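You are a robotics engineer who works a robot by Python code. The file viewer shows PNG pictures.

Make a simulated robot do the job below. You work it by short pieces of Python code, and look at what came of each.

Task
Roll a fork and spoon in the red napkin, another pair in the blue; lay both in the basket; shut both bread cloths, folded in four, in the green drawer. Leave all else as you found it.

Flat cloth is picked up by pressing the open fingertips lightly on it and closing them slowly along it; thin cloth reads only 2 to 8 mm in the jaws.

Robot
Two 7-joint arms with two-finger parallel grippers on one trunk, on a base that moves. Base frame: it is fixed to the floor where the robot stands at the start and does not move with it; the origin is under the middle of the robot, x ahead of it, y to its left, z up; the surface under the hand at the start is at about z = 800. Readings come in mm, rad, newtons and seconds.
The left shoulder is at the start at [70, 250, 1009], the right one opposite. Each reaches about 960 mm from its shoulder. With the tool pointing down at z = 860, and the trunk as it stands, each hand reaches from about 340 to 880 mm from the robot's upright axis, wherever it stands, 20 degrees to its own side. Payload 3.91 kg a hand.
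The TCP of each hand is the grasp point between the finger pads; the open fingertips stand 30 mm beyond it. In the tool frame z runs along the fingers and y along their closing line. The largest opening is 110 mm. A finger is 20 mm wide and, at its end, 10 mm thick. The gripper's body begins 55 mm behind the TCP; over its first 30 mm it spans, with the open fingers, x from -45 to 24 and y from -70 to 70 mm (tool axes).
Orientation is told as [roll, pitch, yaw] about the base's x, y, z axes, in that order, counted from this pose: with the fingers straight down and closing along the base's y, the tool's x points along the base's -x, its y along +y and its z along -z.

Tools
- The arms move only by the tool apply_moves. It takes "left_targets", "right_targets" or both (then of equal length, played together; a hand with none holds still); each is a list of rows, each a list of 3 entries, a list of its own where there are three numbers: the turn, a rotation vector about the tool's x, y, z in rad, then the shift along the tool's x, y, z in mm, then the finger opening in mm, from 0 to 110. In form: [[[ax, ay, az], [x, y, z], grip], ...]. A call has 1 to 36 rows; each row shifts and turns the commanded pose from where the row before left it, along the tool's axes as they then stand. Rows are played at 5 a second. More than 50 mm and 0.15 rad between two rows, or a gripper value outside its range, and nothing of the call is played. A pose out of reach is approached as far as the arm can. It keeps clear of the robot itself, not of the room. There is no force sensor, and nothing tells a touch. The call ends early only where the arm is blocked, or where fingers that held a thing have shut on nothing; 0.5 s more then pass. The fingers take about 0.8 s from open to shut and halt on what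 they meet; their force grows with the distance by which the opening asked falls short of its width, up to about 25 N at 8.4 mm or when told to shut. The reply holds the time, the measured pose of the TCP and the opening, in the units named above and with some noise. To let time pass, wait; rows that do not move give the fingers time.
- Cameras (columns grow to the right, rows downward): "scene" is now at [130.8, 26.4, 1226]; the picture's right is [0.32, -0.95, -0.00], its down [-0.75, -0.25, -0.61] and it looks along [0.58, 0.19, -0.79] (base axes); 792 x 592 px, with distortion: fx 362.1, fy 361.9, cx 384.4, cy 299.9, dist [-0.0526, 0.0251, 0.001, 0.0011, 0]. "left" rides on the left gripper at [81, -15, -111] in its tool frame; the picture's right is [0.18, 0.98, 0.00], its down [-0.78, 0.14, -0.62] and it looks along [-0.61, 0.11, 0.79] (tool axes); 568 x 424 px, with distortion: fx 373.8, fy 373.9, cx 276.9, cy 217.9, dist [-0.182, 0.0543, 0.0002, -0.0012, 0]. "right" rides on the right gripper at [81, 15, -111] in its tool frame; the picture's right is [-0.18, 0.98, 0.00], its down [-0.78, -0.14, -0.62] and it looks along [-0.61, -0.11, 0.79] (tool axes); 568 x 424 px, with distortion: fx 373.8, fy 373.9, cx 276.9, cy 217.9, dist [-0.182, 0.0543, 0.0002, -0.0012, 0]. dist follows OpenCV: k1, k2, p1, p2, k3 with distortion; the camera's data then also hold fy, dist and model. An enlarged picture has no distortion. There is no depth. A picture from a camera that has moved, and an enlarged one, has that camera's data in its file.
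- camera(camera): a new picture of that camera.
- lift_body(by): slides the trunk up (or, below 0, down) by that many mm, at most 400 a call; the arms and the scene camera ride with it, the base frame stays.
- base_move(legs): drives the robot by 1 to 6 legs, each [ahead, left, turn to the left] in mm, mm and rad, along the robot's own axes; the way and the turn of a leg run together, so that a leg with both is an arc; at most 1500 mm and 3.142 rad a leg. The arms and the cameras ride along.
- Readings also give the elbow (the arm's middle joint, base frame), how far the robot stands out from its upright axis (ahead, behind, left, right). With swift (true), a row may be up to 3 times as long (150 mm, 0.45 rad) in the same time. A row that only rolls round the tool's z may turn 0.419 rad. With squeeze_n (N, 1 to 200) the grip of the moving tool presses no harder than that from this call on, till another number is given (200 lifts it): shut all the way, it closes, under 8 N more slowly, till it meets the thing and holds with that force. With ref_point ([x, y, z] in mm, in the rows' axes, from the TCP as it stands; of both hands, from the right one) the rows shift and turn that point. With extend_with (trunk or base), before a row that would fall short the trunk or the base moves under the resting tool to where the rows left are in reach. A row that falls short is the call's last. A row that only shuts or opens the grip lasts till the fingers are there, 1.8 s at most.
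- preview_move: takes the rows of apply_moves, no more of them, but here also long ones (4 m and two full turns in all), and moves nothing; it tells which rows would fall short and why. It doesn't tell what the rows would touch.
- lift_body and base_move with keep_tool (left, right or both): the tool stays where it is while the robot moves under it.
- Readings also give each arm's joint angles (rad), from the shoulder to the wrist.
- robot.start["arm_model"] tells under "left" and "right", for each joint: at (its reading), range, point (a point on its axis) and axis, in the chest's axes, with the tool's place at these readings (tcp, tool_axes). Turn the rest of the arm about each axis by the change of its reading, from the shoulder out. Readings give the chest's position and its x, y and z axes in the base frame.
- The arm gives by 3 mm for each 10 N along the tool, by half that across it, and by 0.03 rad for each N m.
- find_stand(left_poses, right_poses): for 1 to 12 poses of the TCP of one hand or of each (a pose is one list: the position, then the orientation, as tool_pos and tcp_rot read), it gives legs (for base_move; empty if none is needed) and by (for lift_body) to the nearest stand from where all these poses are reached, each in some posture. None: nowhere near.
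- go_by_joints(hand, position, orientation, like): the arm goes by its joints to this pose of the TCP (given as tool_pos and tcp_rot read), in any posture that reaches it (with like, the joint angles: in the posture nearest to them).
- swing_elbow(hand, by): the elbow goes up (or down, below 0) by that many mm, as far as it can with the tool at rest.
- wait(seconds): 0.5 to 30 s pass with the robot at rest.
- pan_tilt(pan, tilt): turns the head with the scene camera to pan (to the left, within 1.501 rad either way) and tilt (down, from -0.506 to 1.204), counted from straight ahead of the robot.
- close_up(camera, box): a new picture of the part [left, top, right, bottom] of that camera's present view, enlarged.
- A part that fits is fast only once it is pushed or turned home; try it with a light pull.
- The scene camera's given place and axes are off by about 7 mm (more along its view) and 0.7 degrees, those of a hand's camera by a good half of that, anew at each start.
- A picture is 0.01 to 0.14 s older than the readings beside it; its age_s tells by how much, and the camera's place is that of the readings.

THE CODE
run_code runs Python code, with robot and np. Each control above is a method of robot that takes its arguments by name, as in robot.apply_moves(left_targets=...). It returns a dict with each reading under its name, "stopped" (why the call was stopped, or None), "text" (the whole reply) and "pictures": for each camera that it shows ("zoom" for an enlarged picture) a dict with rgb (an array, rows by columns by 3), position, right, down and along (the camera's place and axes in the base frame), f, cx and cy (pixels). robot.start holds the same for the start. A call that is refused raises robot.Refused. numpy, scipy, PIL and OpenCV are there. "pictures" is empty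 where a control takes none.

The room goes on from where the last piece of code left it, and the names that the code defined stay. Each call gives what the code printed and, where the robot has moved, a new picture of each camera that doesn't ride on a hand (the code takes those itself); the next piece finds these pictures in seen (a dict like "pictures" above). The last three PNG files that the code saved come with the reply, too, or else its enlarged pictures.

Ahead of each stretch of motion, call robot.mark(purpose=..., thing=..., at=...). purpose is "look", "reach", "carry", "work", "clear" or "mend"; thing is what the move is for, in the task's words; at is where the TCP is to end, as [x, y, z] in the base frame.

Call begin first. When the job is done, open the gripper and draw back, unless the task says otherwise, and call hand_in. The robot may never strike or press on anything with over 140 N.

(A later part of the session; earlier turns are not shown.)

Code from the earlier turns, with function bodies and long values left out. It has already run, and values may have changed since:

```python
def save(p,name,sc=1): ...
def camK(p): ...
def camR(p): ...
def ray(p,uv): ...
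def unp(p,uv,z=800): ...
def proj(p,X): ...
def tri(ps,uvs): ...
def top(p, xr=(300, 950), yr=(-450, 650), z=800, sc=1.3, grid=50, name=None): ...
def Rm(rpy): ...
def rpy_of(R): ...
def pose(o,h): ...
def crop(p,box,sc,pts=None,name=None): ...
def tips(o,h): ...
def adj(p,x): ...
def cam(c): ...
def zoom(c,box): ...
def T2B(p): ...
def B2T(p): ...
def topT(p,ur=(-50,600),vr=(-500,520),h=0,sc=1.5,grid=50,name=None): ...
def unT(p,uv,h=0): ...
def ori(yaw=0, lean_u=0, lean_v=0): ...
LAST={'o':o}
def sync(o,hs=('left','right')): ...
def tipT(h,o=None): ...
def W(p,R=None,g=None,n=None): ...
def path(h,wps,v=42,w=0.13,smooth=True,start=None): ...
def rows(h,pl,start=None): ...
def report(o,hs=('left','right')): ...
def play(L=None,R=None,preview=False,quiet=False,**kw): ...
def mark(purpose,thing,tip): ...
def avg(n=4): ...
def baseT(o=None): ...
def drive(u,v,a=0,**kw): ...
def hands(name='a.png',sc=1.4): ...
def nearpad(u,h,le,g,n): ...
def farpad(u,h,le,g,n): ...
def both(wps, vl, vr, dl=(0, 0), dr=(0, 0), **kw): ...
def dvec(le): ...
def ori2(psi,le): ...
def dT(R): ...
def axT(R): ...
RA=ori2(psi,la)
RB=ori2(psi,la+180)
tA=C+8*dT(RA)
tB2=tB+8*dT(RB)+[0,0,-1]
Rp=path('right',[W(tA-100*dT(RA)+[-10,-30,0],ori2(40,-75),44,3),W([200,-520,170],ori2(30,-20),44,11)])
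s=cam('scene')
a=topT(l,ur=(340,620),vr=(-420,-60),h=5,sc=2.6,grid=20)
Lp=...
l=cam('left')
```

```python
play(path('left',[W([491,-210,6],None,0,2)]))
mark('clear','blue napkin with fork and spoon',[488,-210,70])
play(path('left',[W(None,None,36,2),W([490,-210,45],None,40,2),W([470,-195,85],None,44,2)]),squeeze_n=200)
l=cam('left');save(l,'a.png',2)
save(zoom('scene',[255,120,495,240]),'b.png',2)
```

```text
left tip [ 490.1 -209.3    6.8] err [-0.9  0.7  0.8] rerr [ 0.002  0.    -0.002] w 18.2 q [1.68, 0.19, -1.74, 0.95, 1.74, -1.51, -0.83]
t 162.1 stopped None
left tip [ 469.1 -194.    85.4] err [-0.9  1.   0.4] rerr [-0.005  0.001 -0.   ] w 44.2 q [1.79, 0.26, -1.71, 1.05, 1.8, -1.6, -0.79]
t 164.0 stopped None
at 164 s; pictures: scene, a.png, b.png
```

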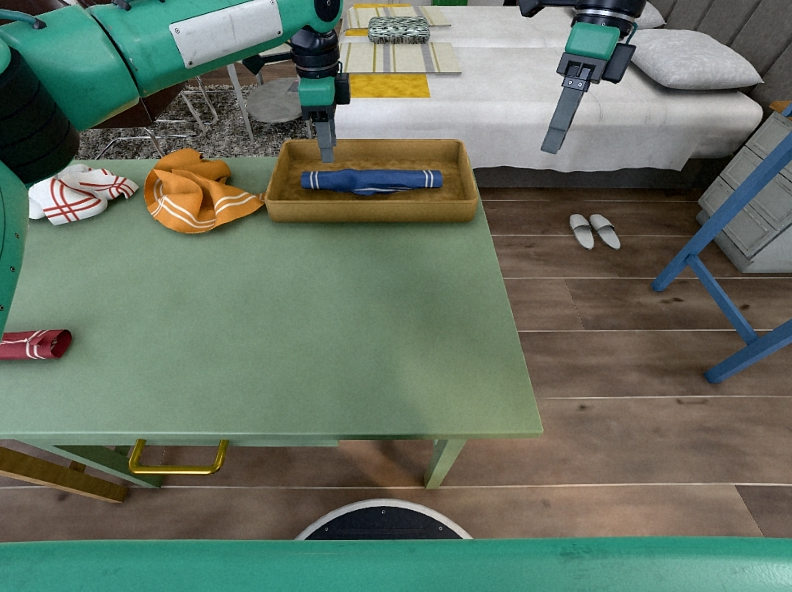

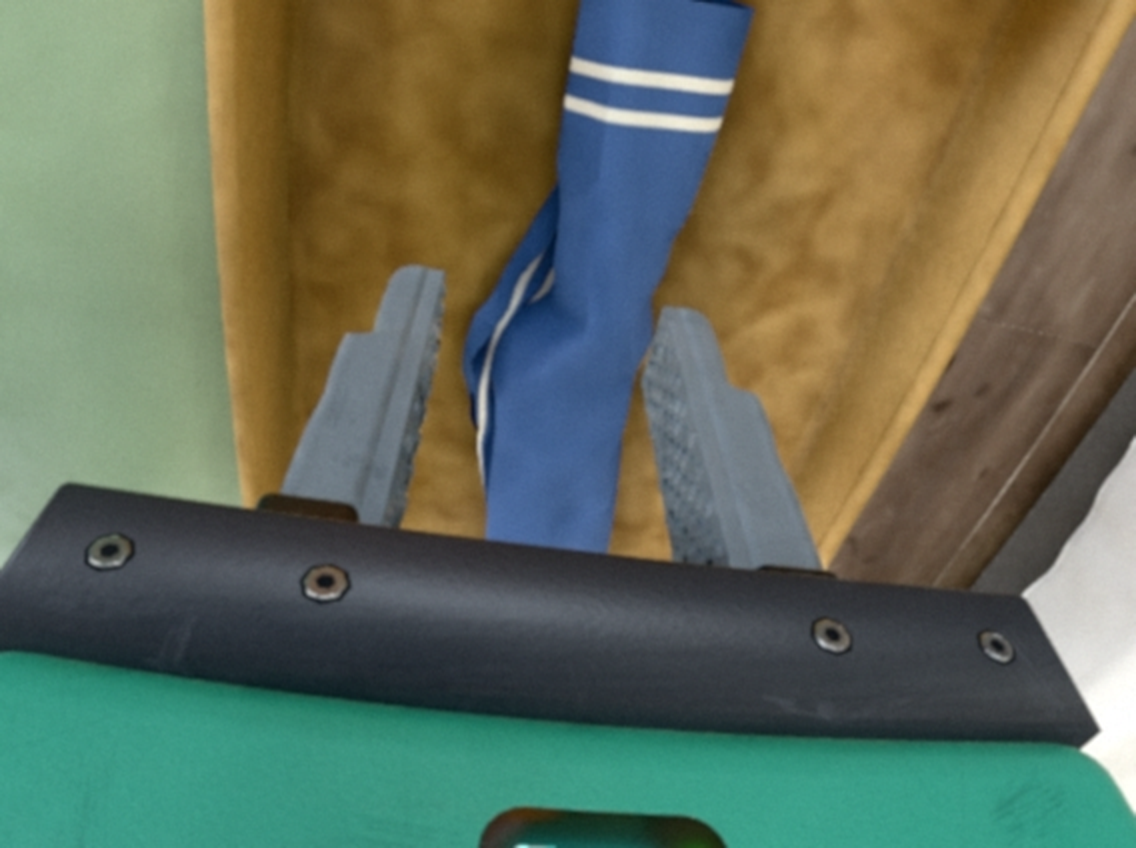

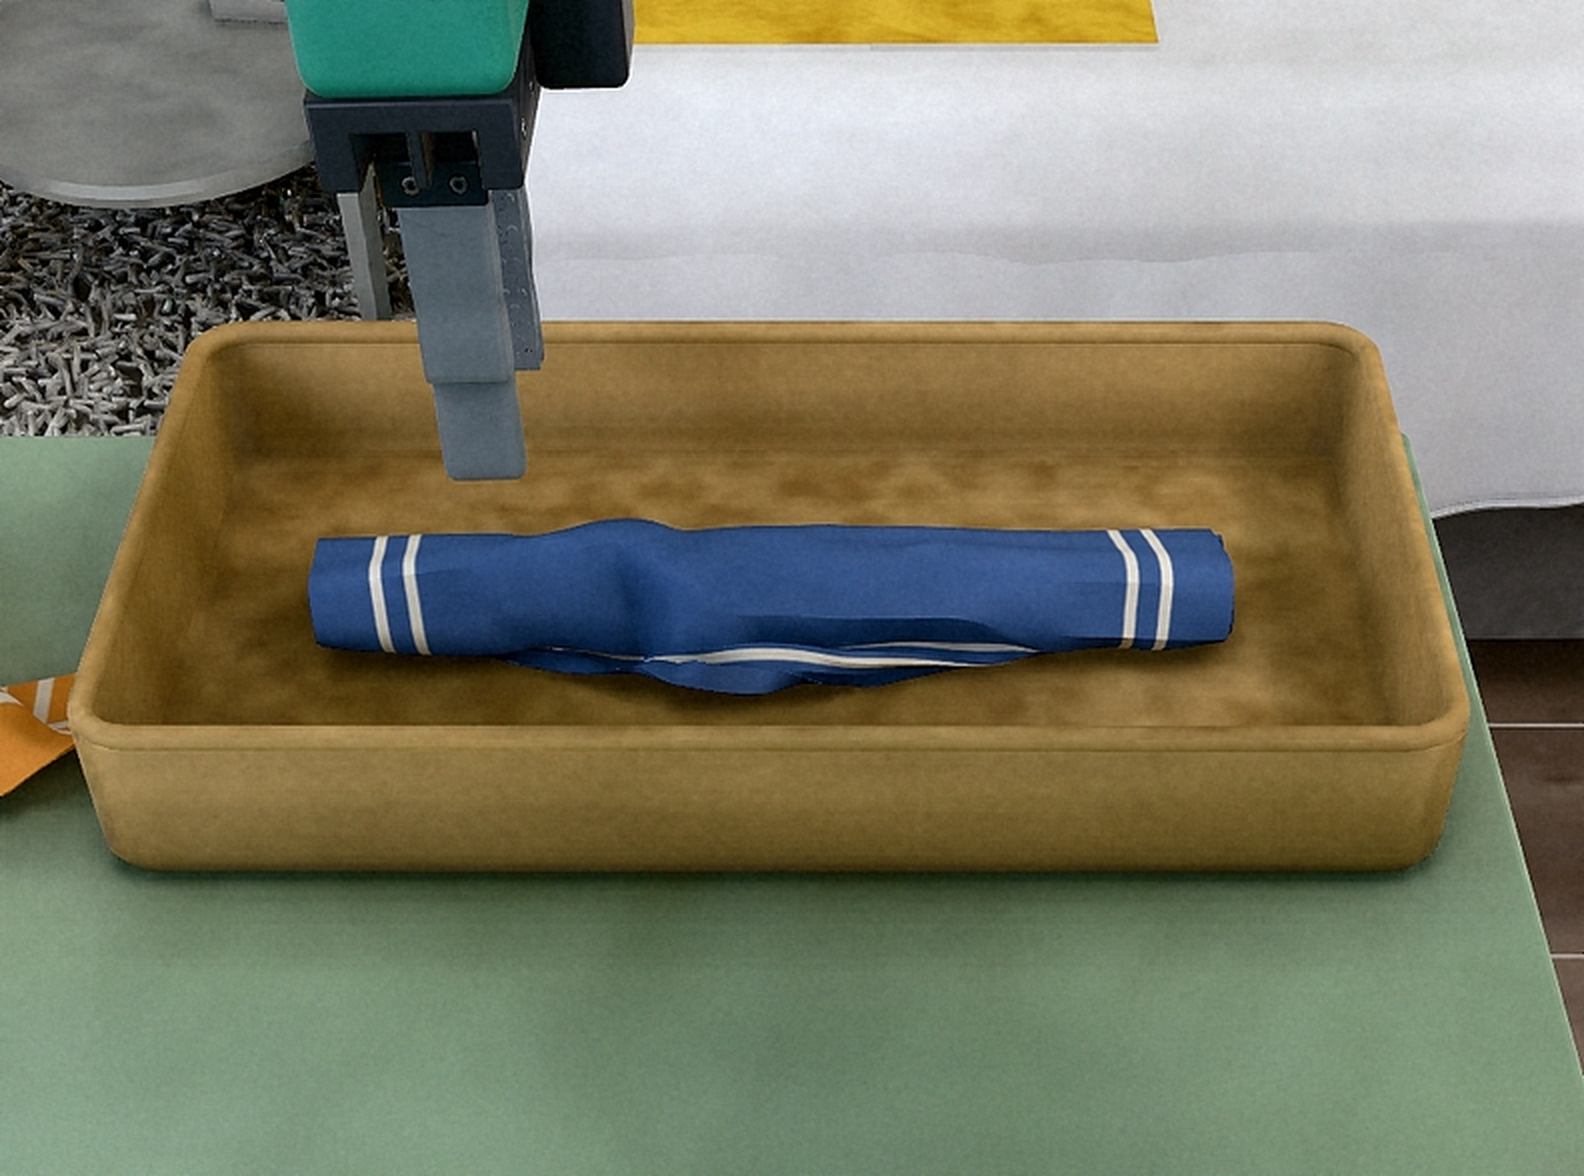

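```python
mark('reach','red napkin with fork and spoon',[120,280,3])
Lp=path('left',[W([330,-20,100],None,50,6),W([120,280,55],ori(-90),54,9)])
play(Lp,preview=True)
play(Lp)
l=cam('left')
a=topT(l,ur=(50,200),vr=(170,380),h=15,sc=5,grid=10,name='a.png')
save(zoom('left',[120,0,440,280]),'b.png',2)
```

```text
15 rows {'left': (np.float64(43.5), np.float64(0.0))} every row is in reach
left tip [119.2 280.8  54.6] err [-0.8  0.8 -0.4] rerr [-0.004 -0.002 -0.   ] w 53.4 q [1.96, 1.73, -1.73, 2.02, 1.62, -1.8, -1.27]
t 168.0 stopped None
at 168 s; pictures: scene, a.png, b.png
```

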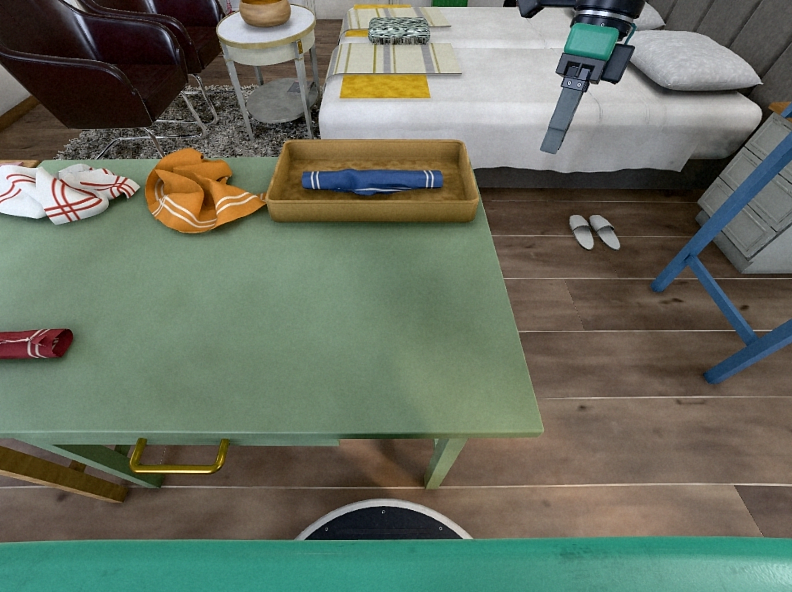

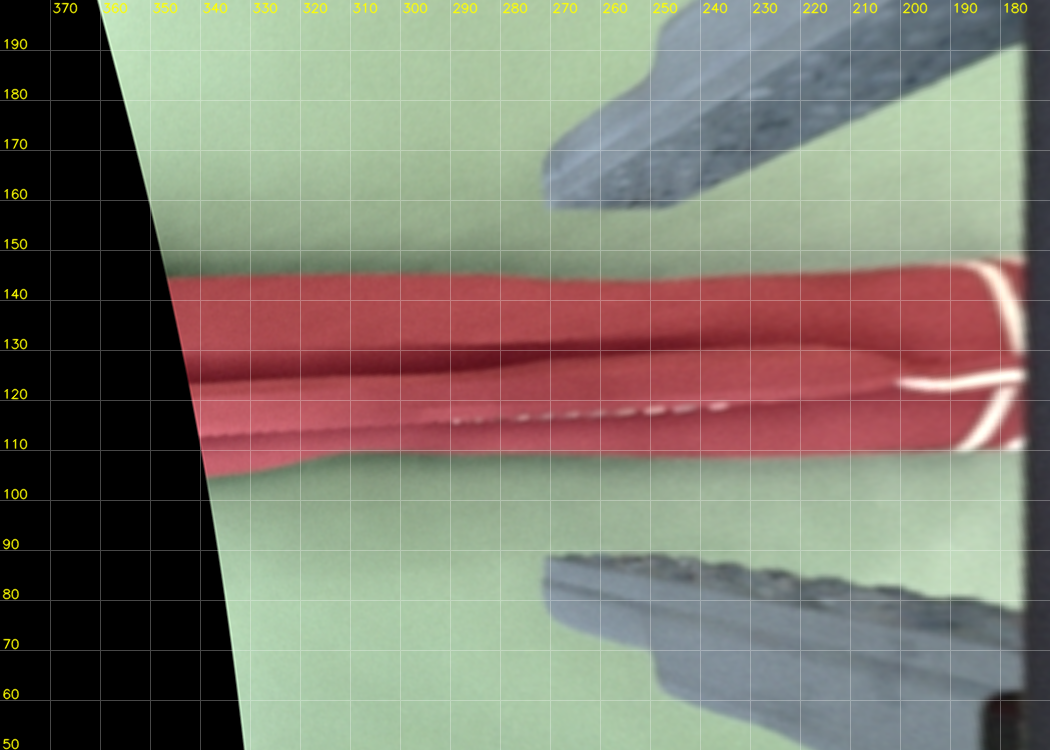

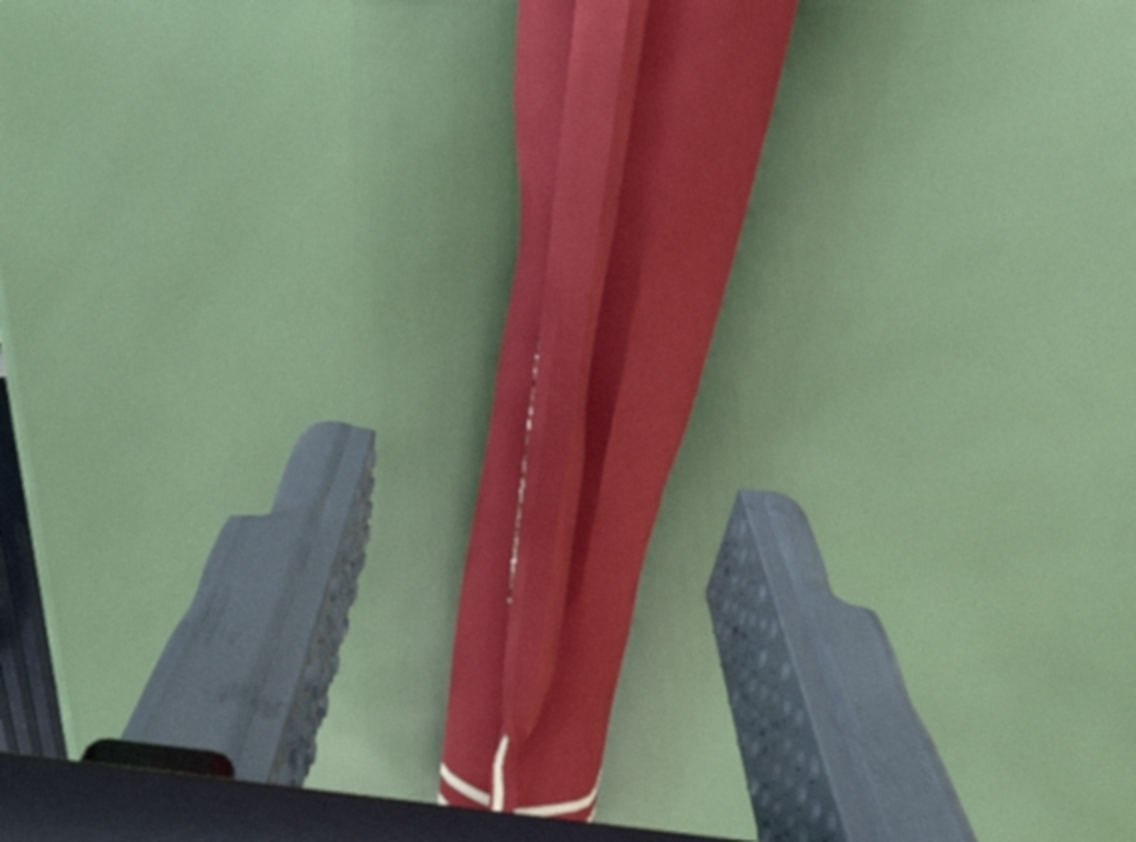

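```python
play(path('left',[W([127,276,25],None,52,2),W([127,276,2],None,48,2)]))
o=play(path('left',[W([126.5,276,2],None,30,2),W(None,None,0,1)]),squeeze_n=18)
l1=cam('left')
assert 14<o['left_width']<28
mark('carry','red napkin with fork and spoon',[260,-60,130])
play(path('left',[W([130,268,45],None,0,2),W([235,0,125],None,0,9)]))
l=cam('left');save(np.hstack([l1['rgb'],l['rgb']]),'a.png',1.4)
save(zoom('scene',[0,150,330,350]),'b.png',2)
```

```text
left tip [126.6 276.3   1. ] err [-0.4  0.3 -1. ] rerr [-0.004  0.002 -0.   ] w 48.0 q [1.88, 1.73, -1.8, 2.02, 1.57, -1.66, -1.27]
t 169.2 stopped None
left tip [126.1 277.2   1.5] err [-0.4  1.2 -0.5] rerr [-0.003  0.002 -0.002] w 18.2 q [1.87, 1.73, -1.79, 2.02, 1.56, -1.66, -1.27]
t 171.5 stopped None
left tip [235.6   0.9 124.3] err [ 0.6  0.9 -0.7] rerr [-0.    -0.005 -0.   ] w 18.2 q [1.99, 1.02, -1.7, 2.01, 1.86, -1.68, -0.57]
t 174.9 stopped None
at 175 s; pictures: scene, a.png, b.png
```

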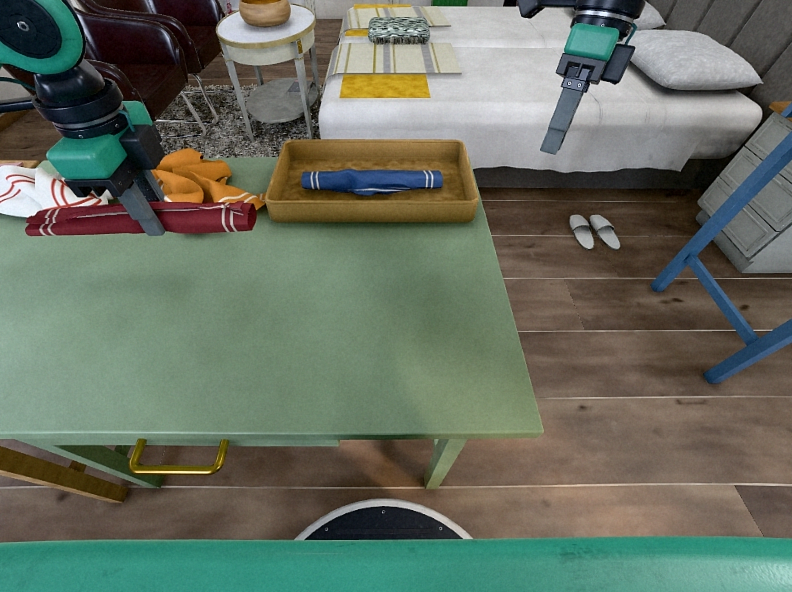

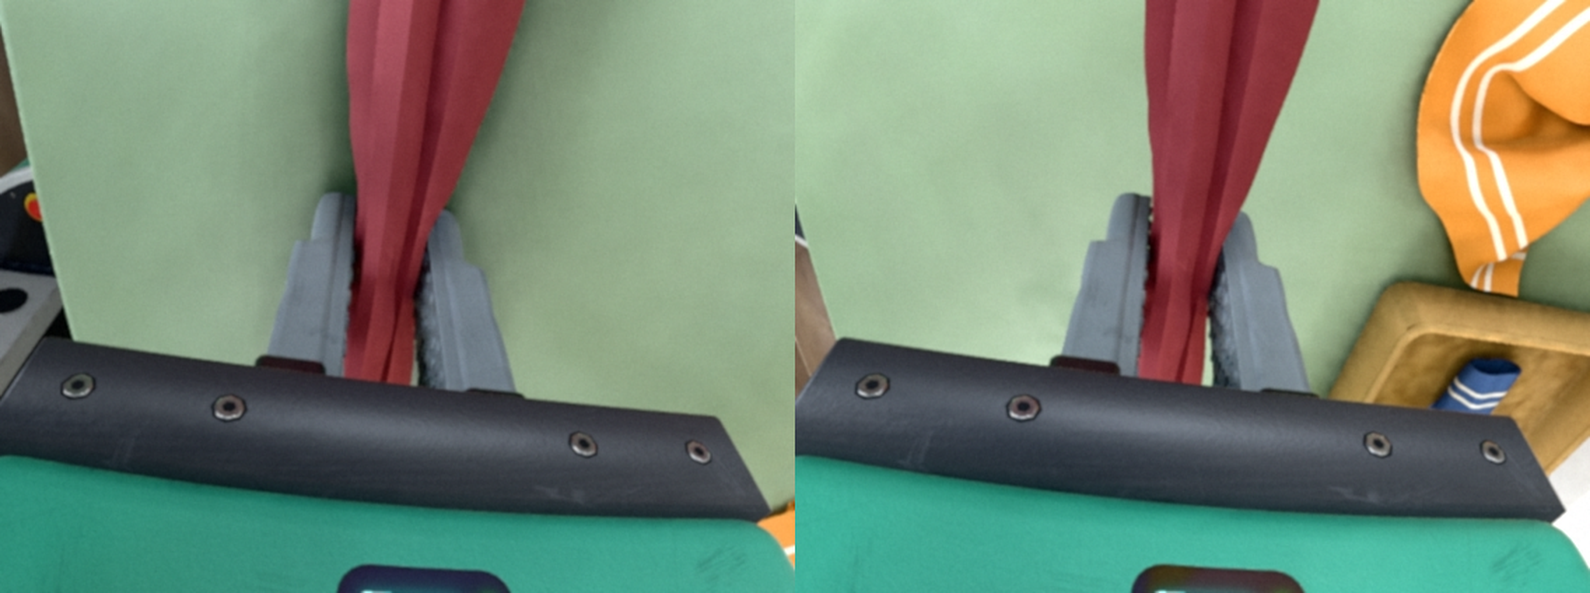

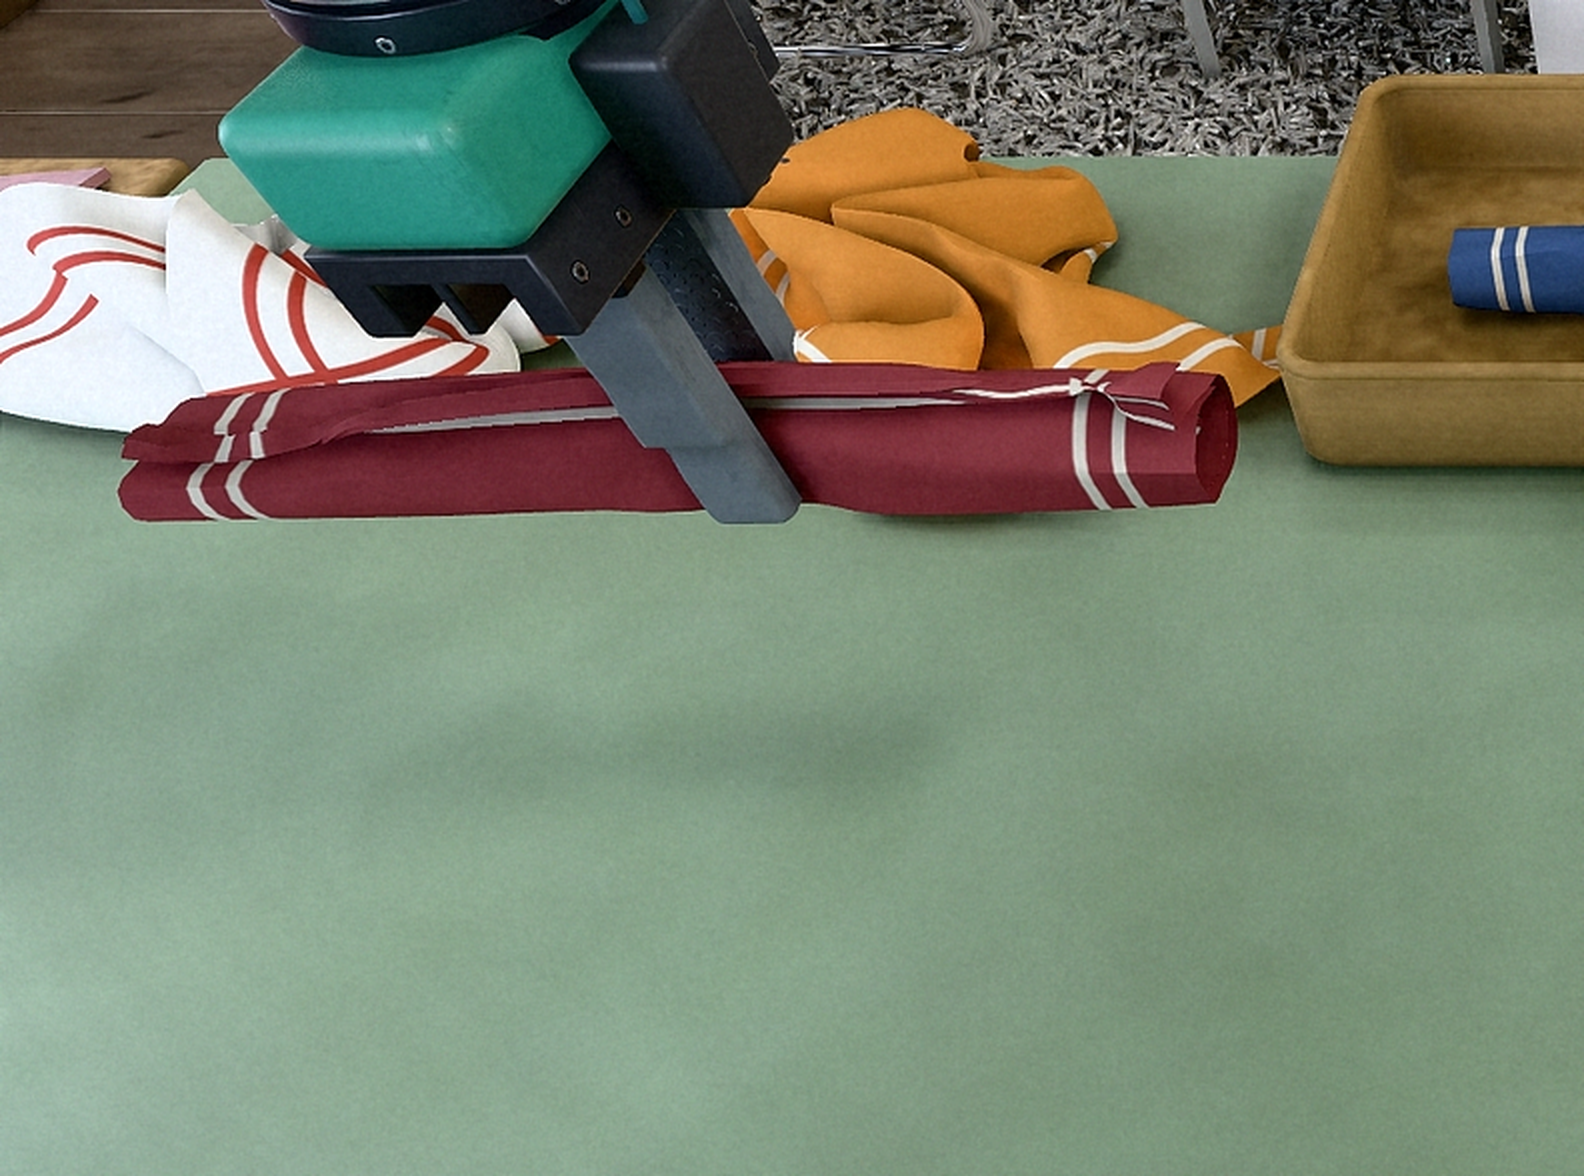

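```python
mark('carry','red napkin with fork and spoon',[429,-285,7])
Lp=path('left',[W([390,-255,105],ori2(0,4),0,8),W([429,-285,55],ori2(0,4),0,3),W([429,-285,14],None,0,2),W([429,-285,7],None,0,2)])
play(Lp,preview=True)
play(Lp)
l=cam('left');save(l,'a.png',2)
```

```text
15 rows {'left': (np.float64(42.9), np.float64(0.009))} every row is in reach
left tip [ 428.8 -284.     7.3] err [-0.2  1.   0.3] rerr [-0.     0.004 -0.003] w 18.2 q [1.72, 0.18, -1.76, 1.22, 1.71, -1.43, -0.55]
t 178.9 stopped None
at 179 s; pictures: scene, a.png
```

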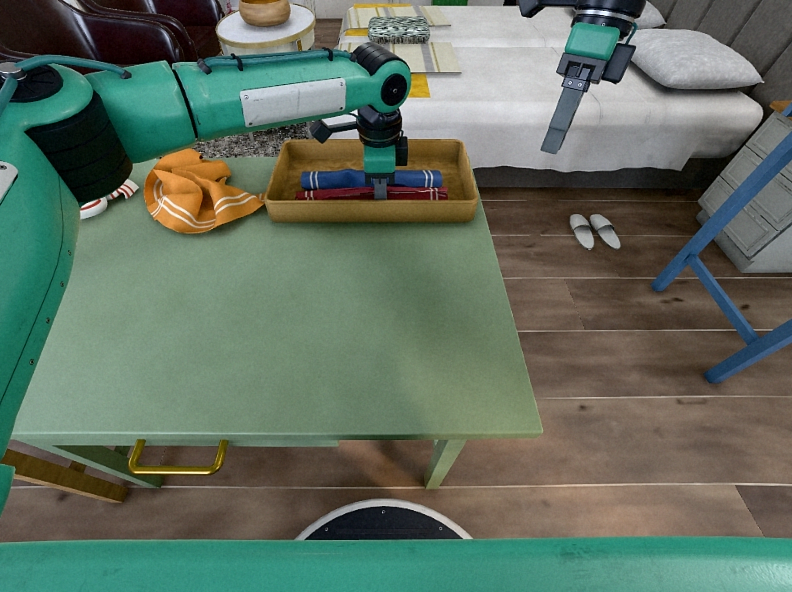

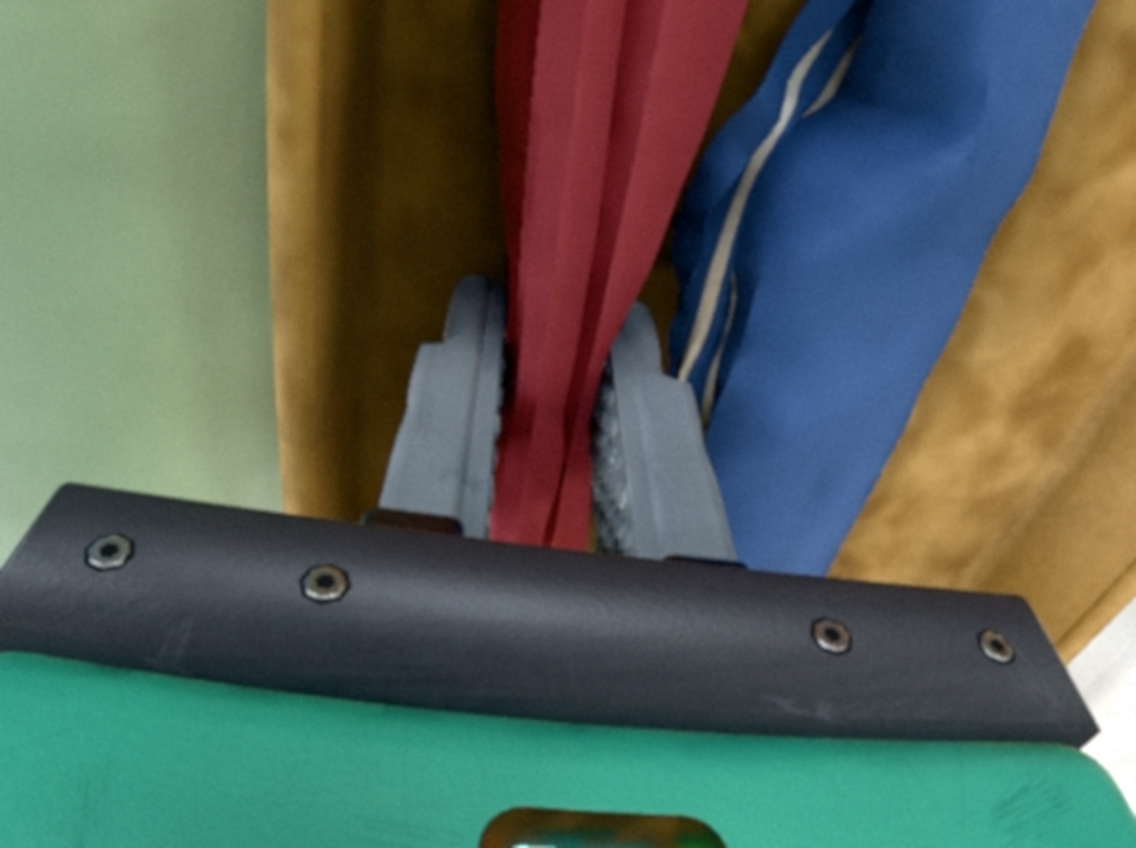

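```python
mark('clear','red napkin with fork and spoon',[425,-285,100])
play(path('left',[W([429.5,-285,5.5],ori2(0,3),0,1),W([430,-285,5.5],None,35,2),W([429,-285,50],None,38,3),W([425,-270,105],ori2(0,0),44,2)]),squeeze_n=200)
l=cam('left');save(l,'a.png',2)
save(zoom('scene',[255,120,495,240]),'b.png',2)
```

```text
left tip [ 424.7 -269.4  105.4] err [-0.3  0.6  0.4] rerr [ 0.002 -0.004 -0.001] w 44.2 q [1.83, 0.18, -1.69, 1.15, 1.82, -1.61, -0.62]
t 181.3 stopped None
at 181 s; pictures: scene, a.png, b.png
```

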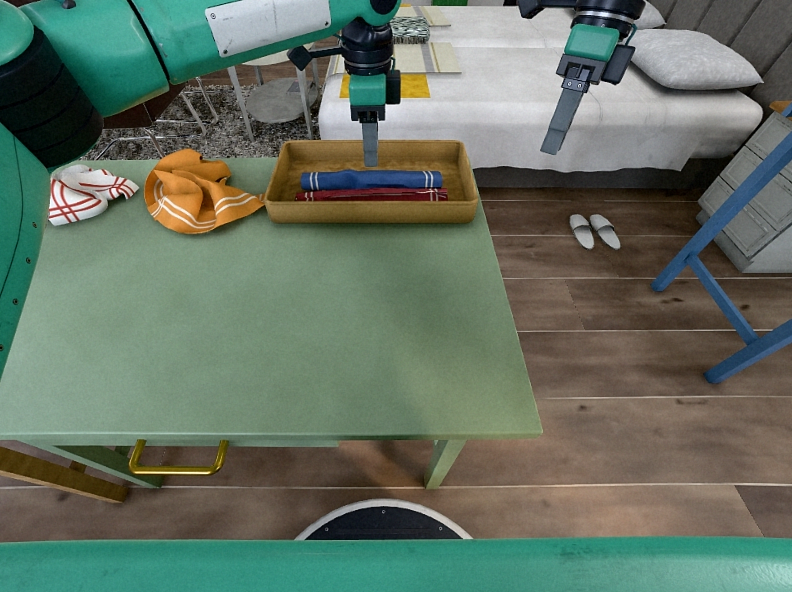

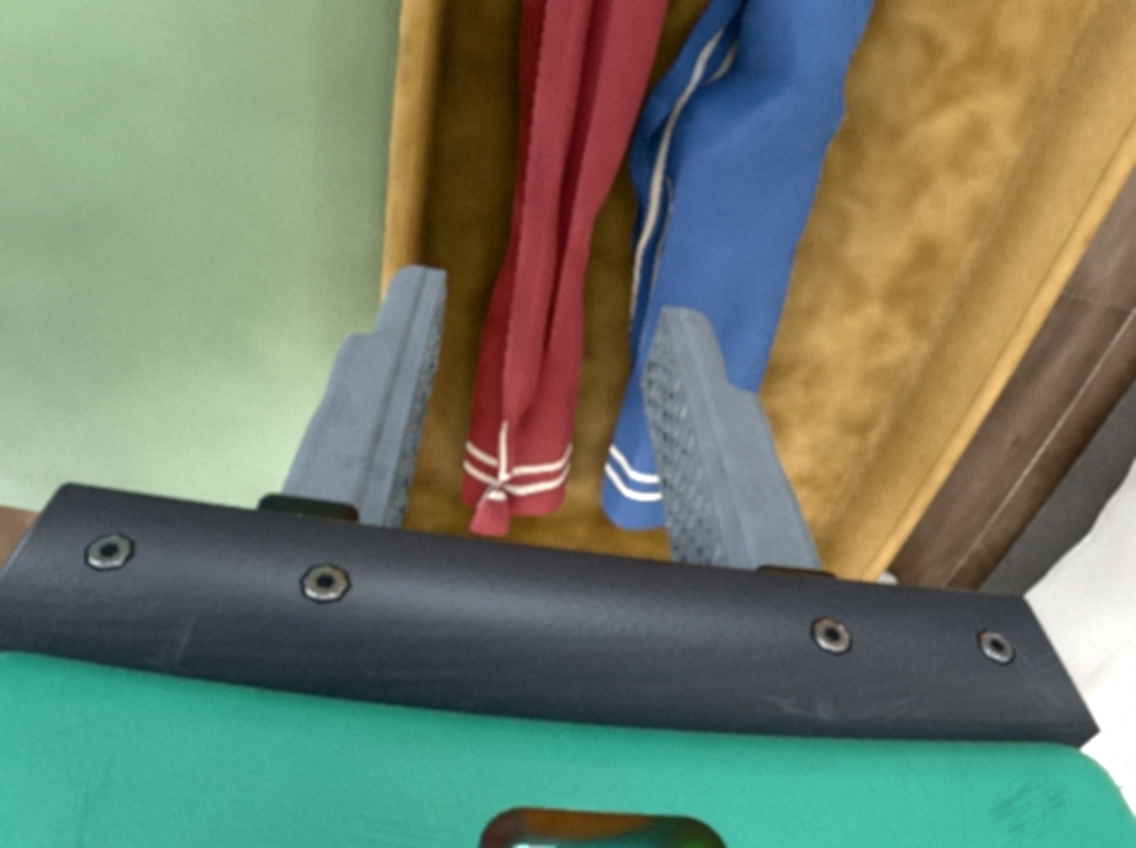

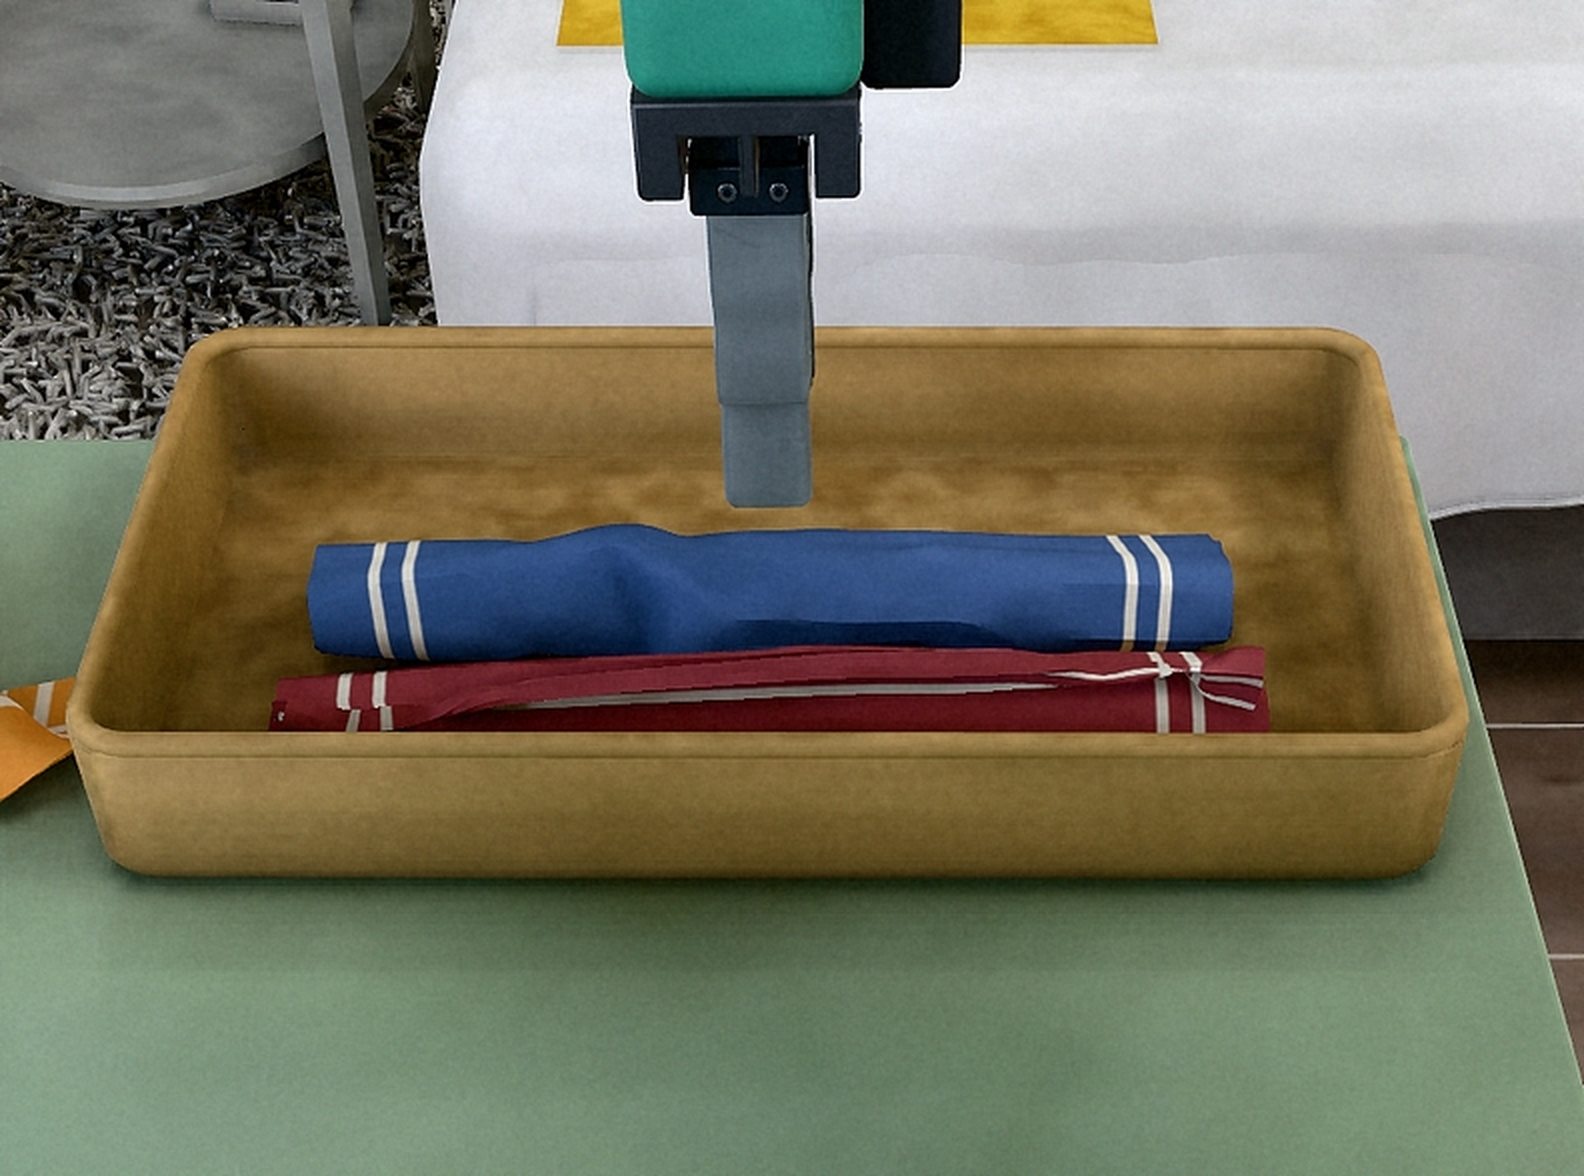

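```python
mark('reach','orange bread cloth',[400,60,105])
o=drive(-285,50,0)
o=robot.lift_body(by=160,keep_tool='both');LAST['o']=o;sync(o);report(o);print(o['text'])
s=cam('scene');s2=s;l,r=hands()
```

```text
leg [-1.76370e+01  3.32449e+02 -1.00000e-03] -> [-2.78911e+02  4.87920e+01  4.00000e-03] None
left tip [407.   63.5 105.5] err [0. 0. 0.] rerr [0. 0. 0.] w 44.2 q [1.83, 0.18, -1.69, 1.15, 1.82, -1.61, -0.62]
right tip [ 313.5 -176.5  169.6] err [0. 0. 0.] rerr [0. 0. 0.] w 43.5 q [2.18, 0.63, -2.1, 1.42, -0.76, 1.65, -0.4]
t 183.8 stopped None
left tip [407.   63.  104.6] err [0. 0. 0.] rerr [0. 0. 0.] w 44.2 q [1.63, 0.19, -1.79, 1.2, 1.7, -1.4, -0.58]
right tip [ 313.3 -176.5  168.9] err [0. 0. 0.] rerr [0. 0. 0.] w 43.5 q [1.98, 0.66, -2.18, 1.52, -0.88, 1.38, -0.42]
t 186.6 stopped None
time_s: 186.6
left_tool_pos: [767.2, 194.7, 934.6]
left_tcp_rot: [0.005, 0.0, -1.457]
left_width: 44.2
left_joint angles: [1.632, 0.194, -1.789, 1.201, 1.695, -1.396, -0.583]
left_elbow: [511.1, 461.9, 1188.1]
right_tool_pos: [711.7, -58.2, 997.1]
right_tcp_rot: [-0.349, 0.002, -1.976]
right_width: 43.5
right_joint angles: [1.979, 0.656, -2.178, 1.524, -0.885, 1.382, -0.421]
right_elbow: [513.0, -332.1, 1287.1]
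trunk travel left (down, up): [-604.0, 336.0]
robot x, y, heading: [87.7, 100.6, 0.121]
stands out: [740.0, 290.0, 390.0, 570.0]
chest position: [90.2, 101.1, 1167.7]
chest axes: [[0.993, 0.1177, -0.0047], [-0.1177, 0.993, 0.0009], [0.0048, -0.0003, 1.0]]
head pan, tilt: [0.002, 0.901]
at 187 s; pictures: scene, a.png
```

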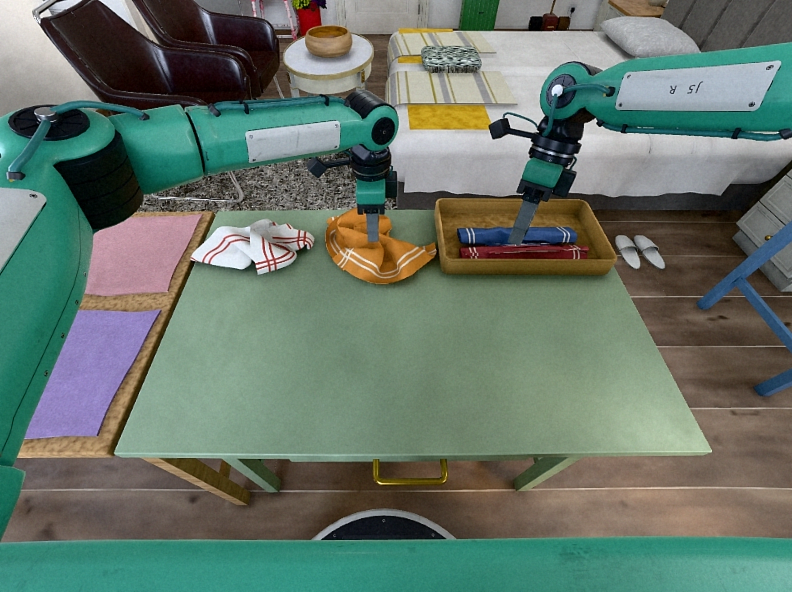

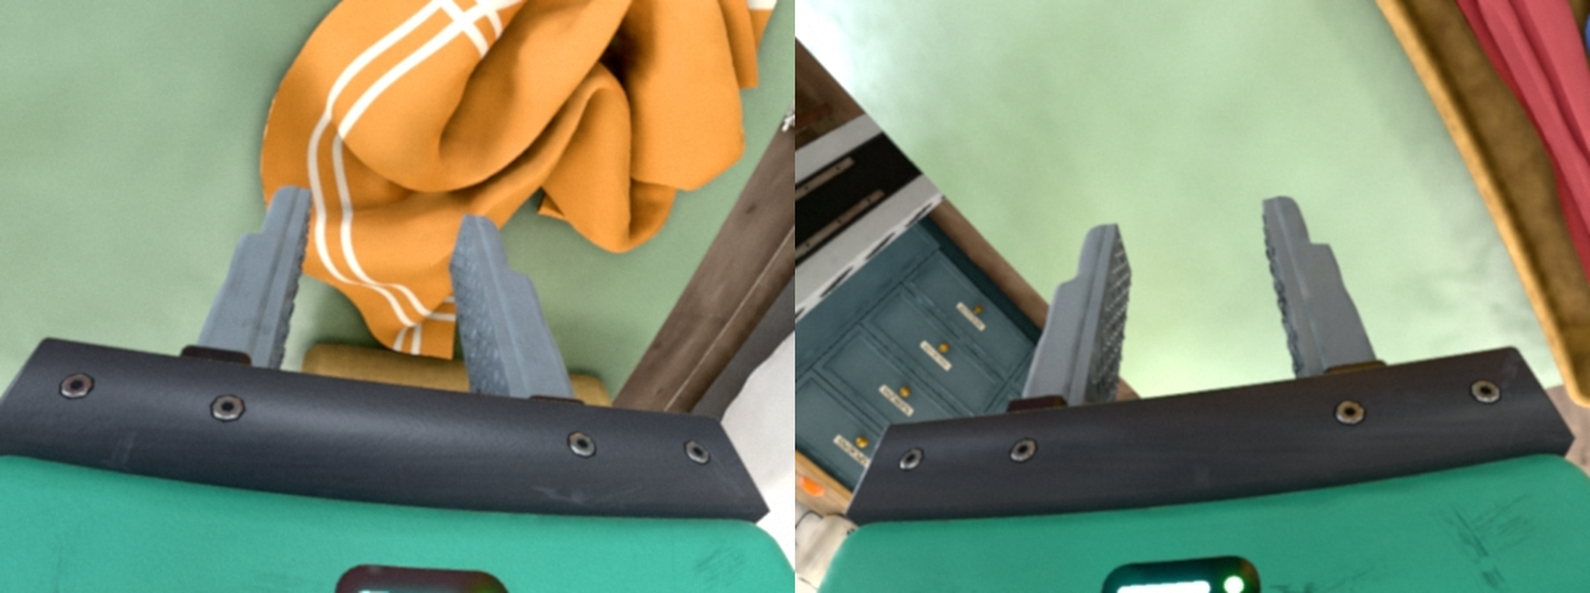

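```python
zo=zoom('scene',[312,195,448,297]);save(zo,'a.png',2)
zw=zoom('scene',[185,195,321,297]);save(zw,'b.png',2)
lo=l;save(l,'c.png',2)
```

```text
at 187 s; pictures: a.png, b.png, c.png
```

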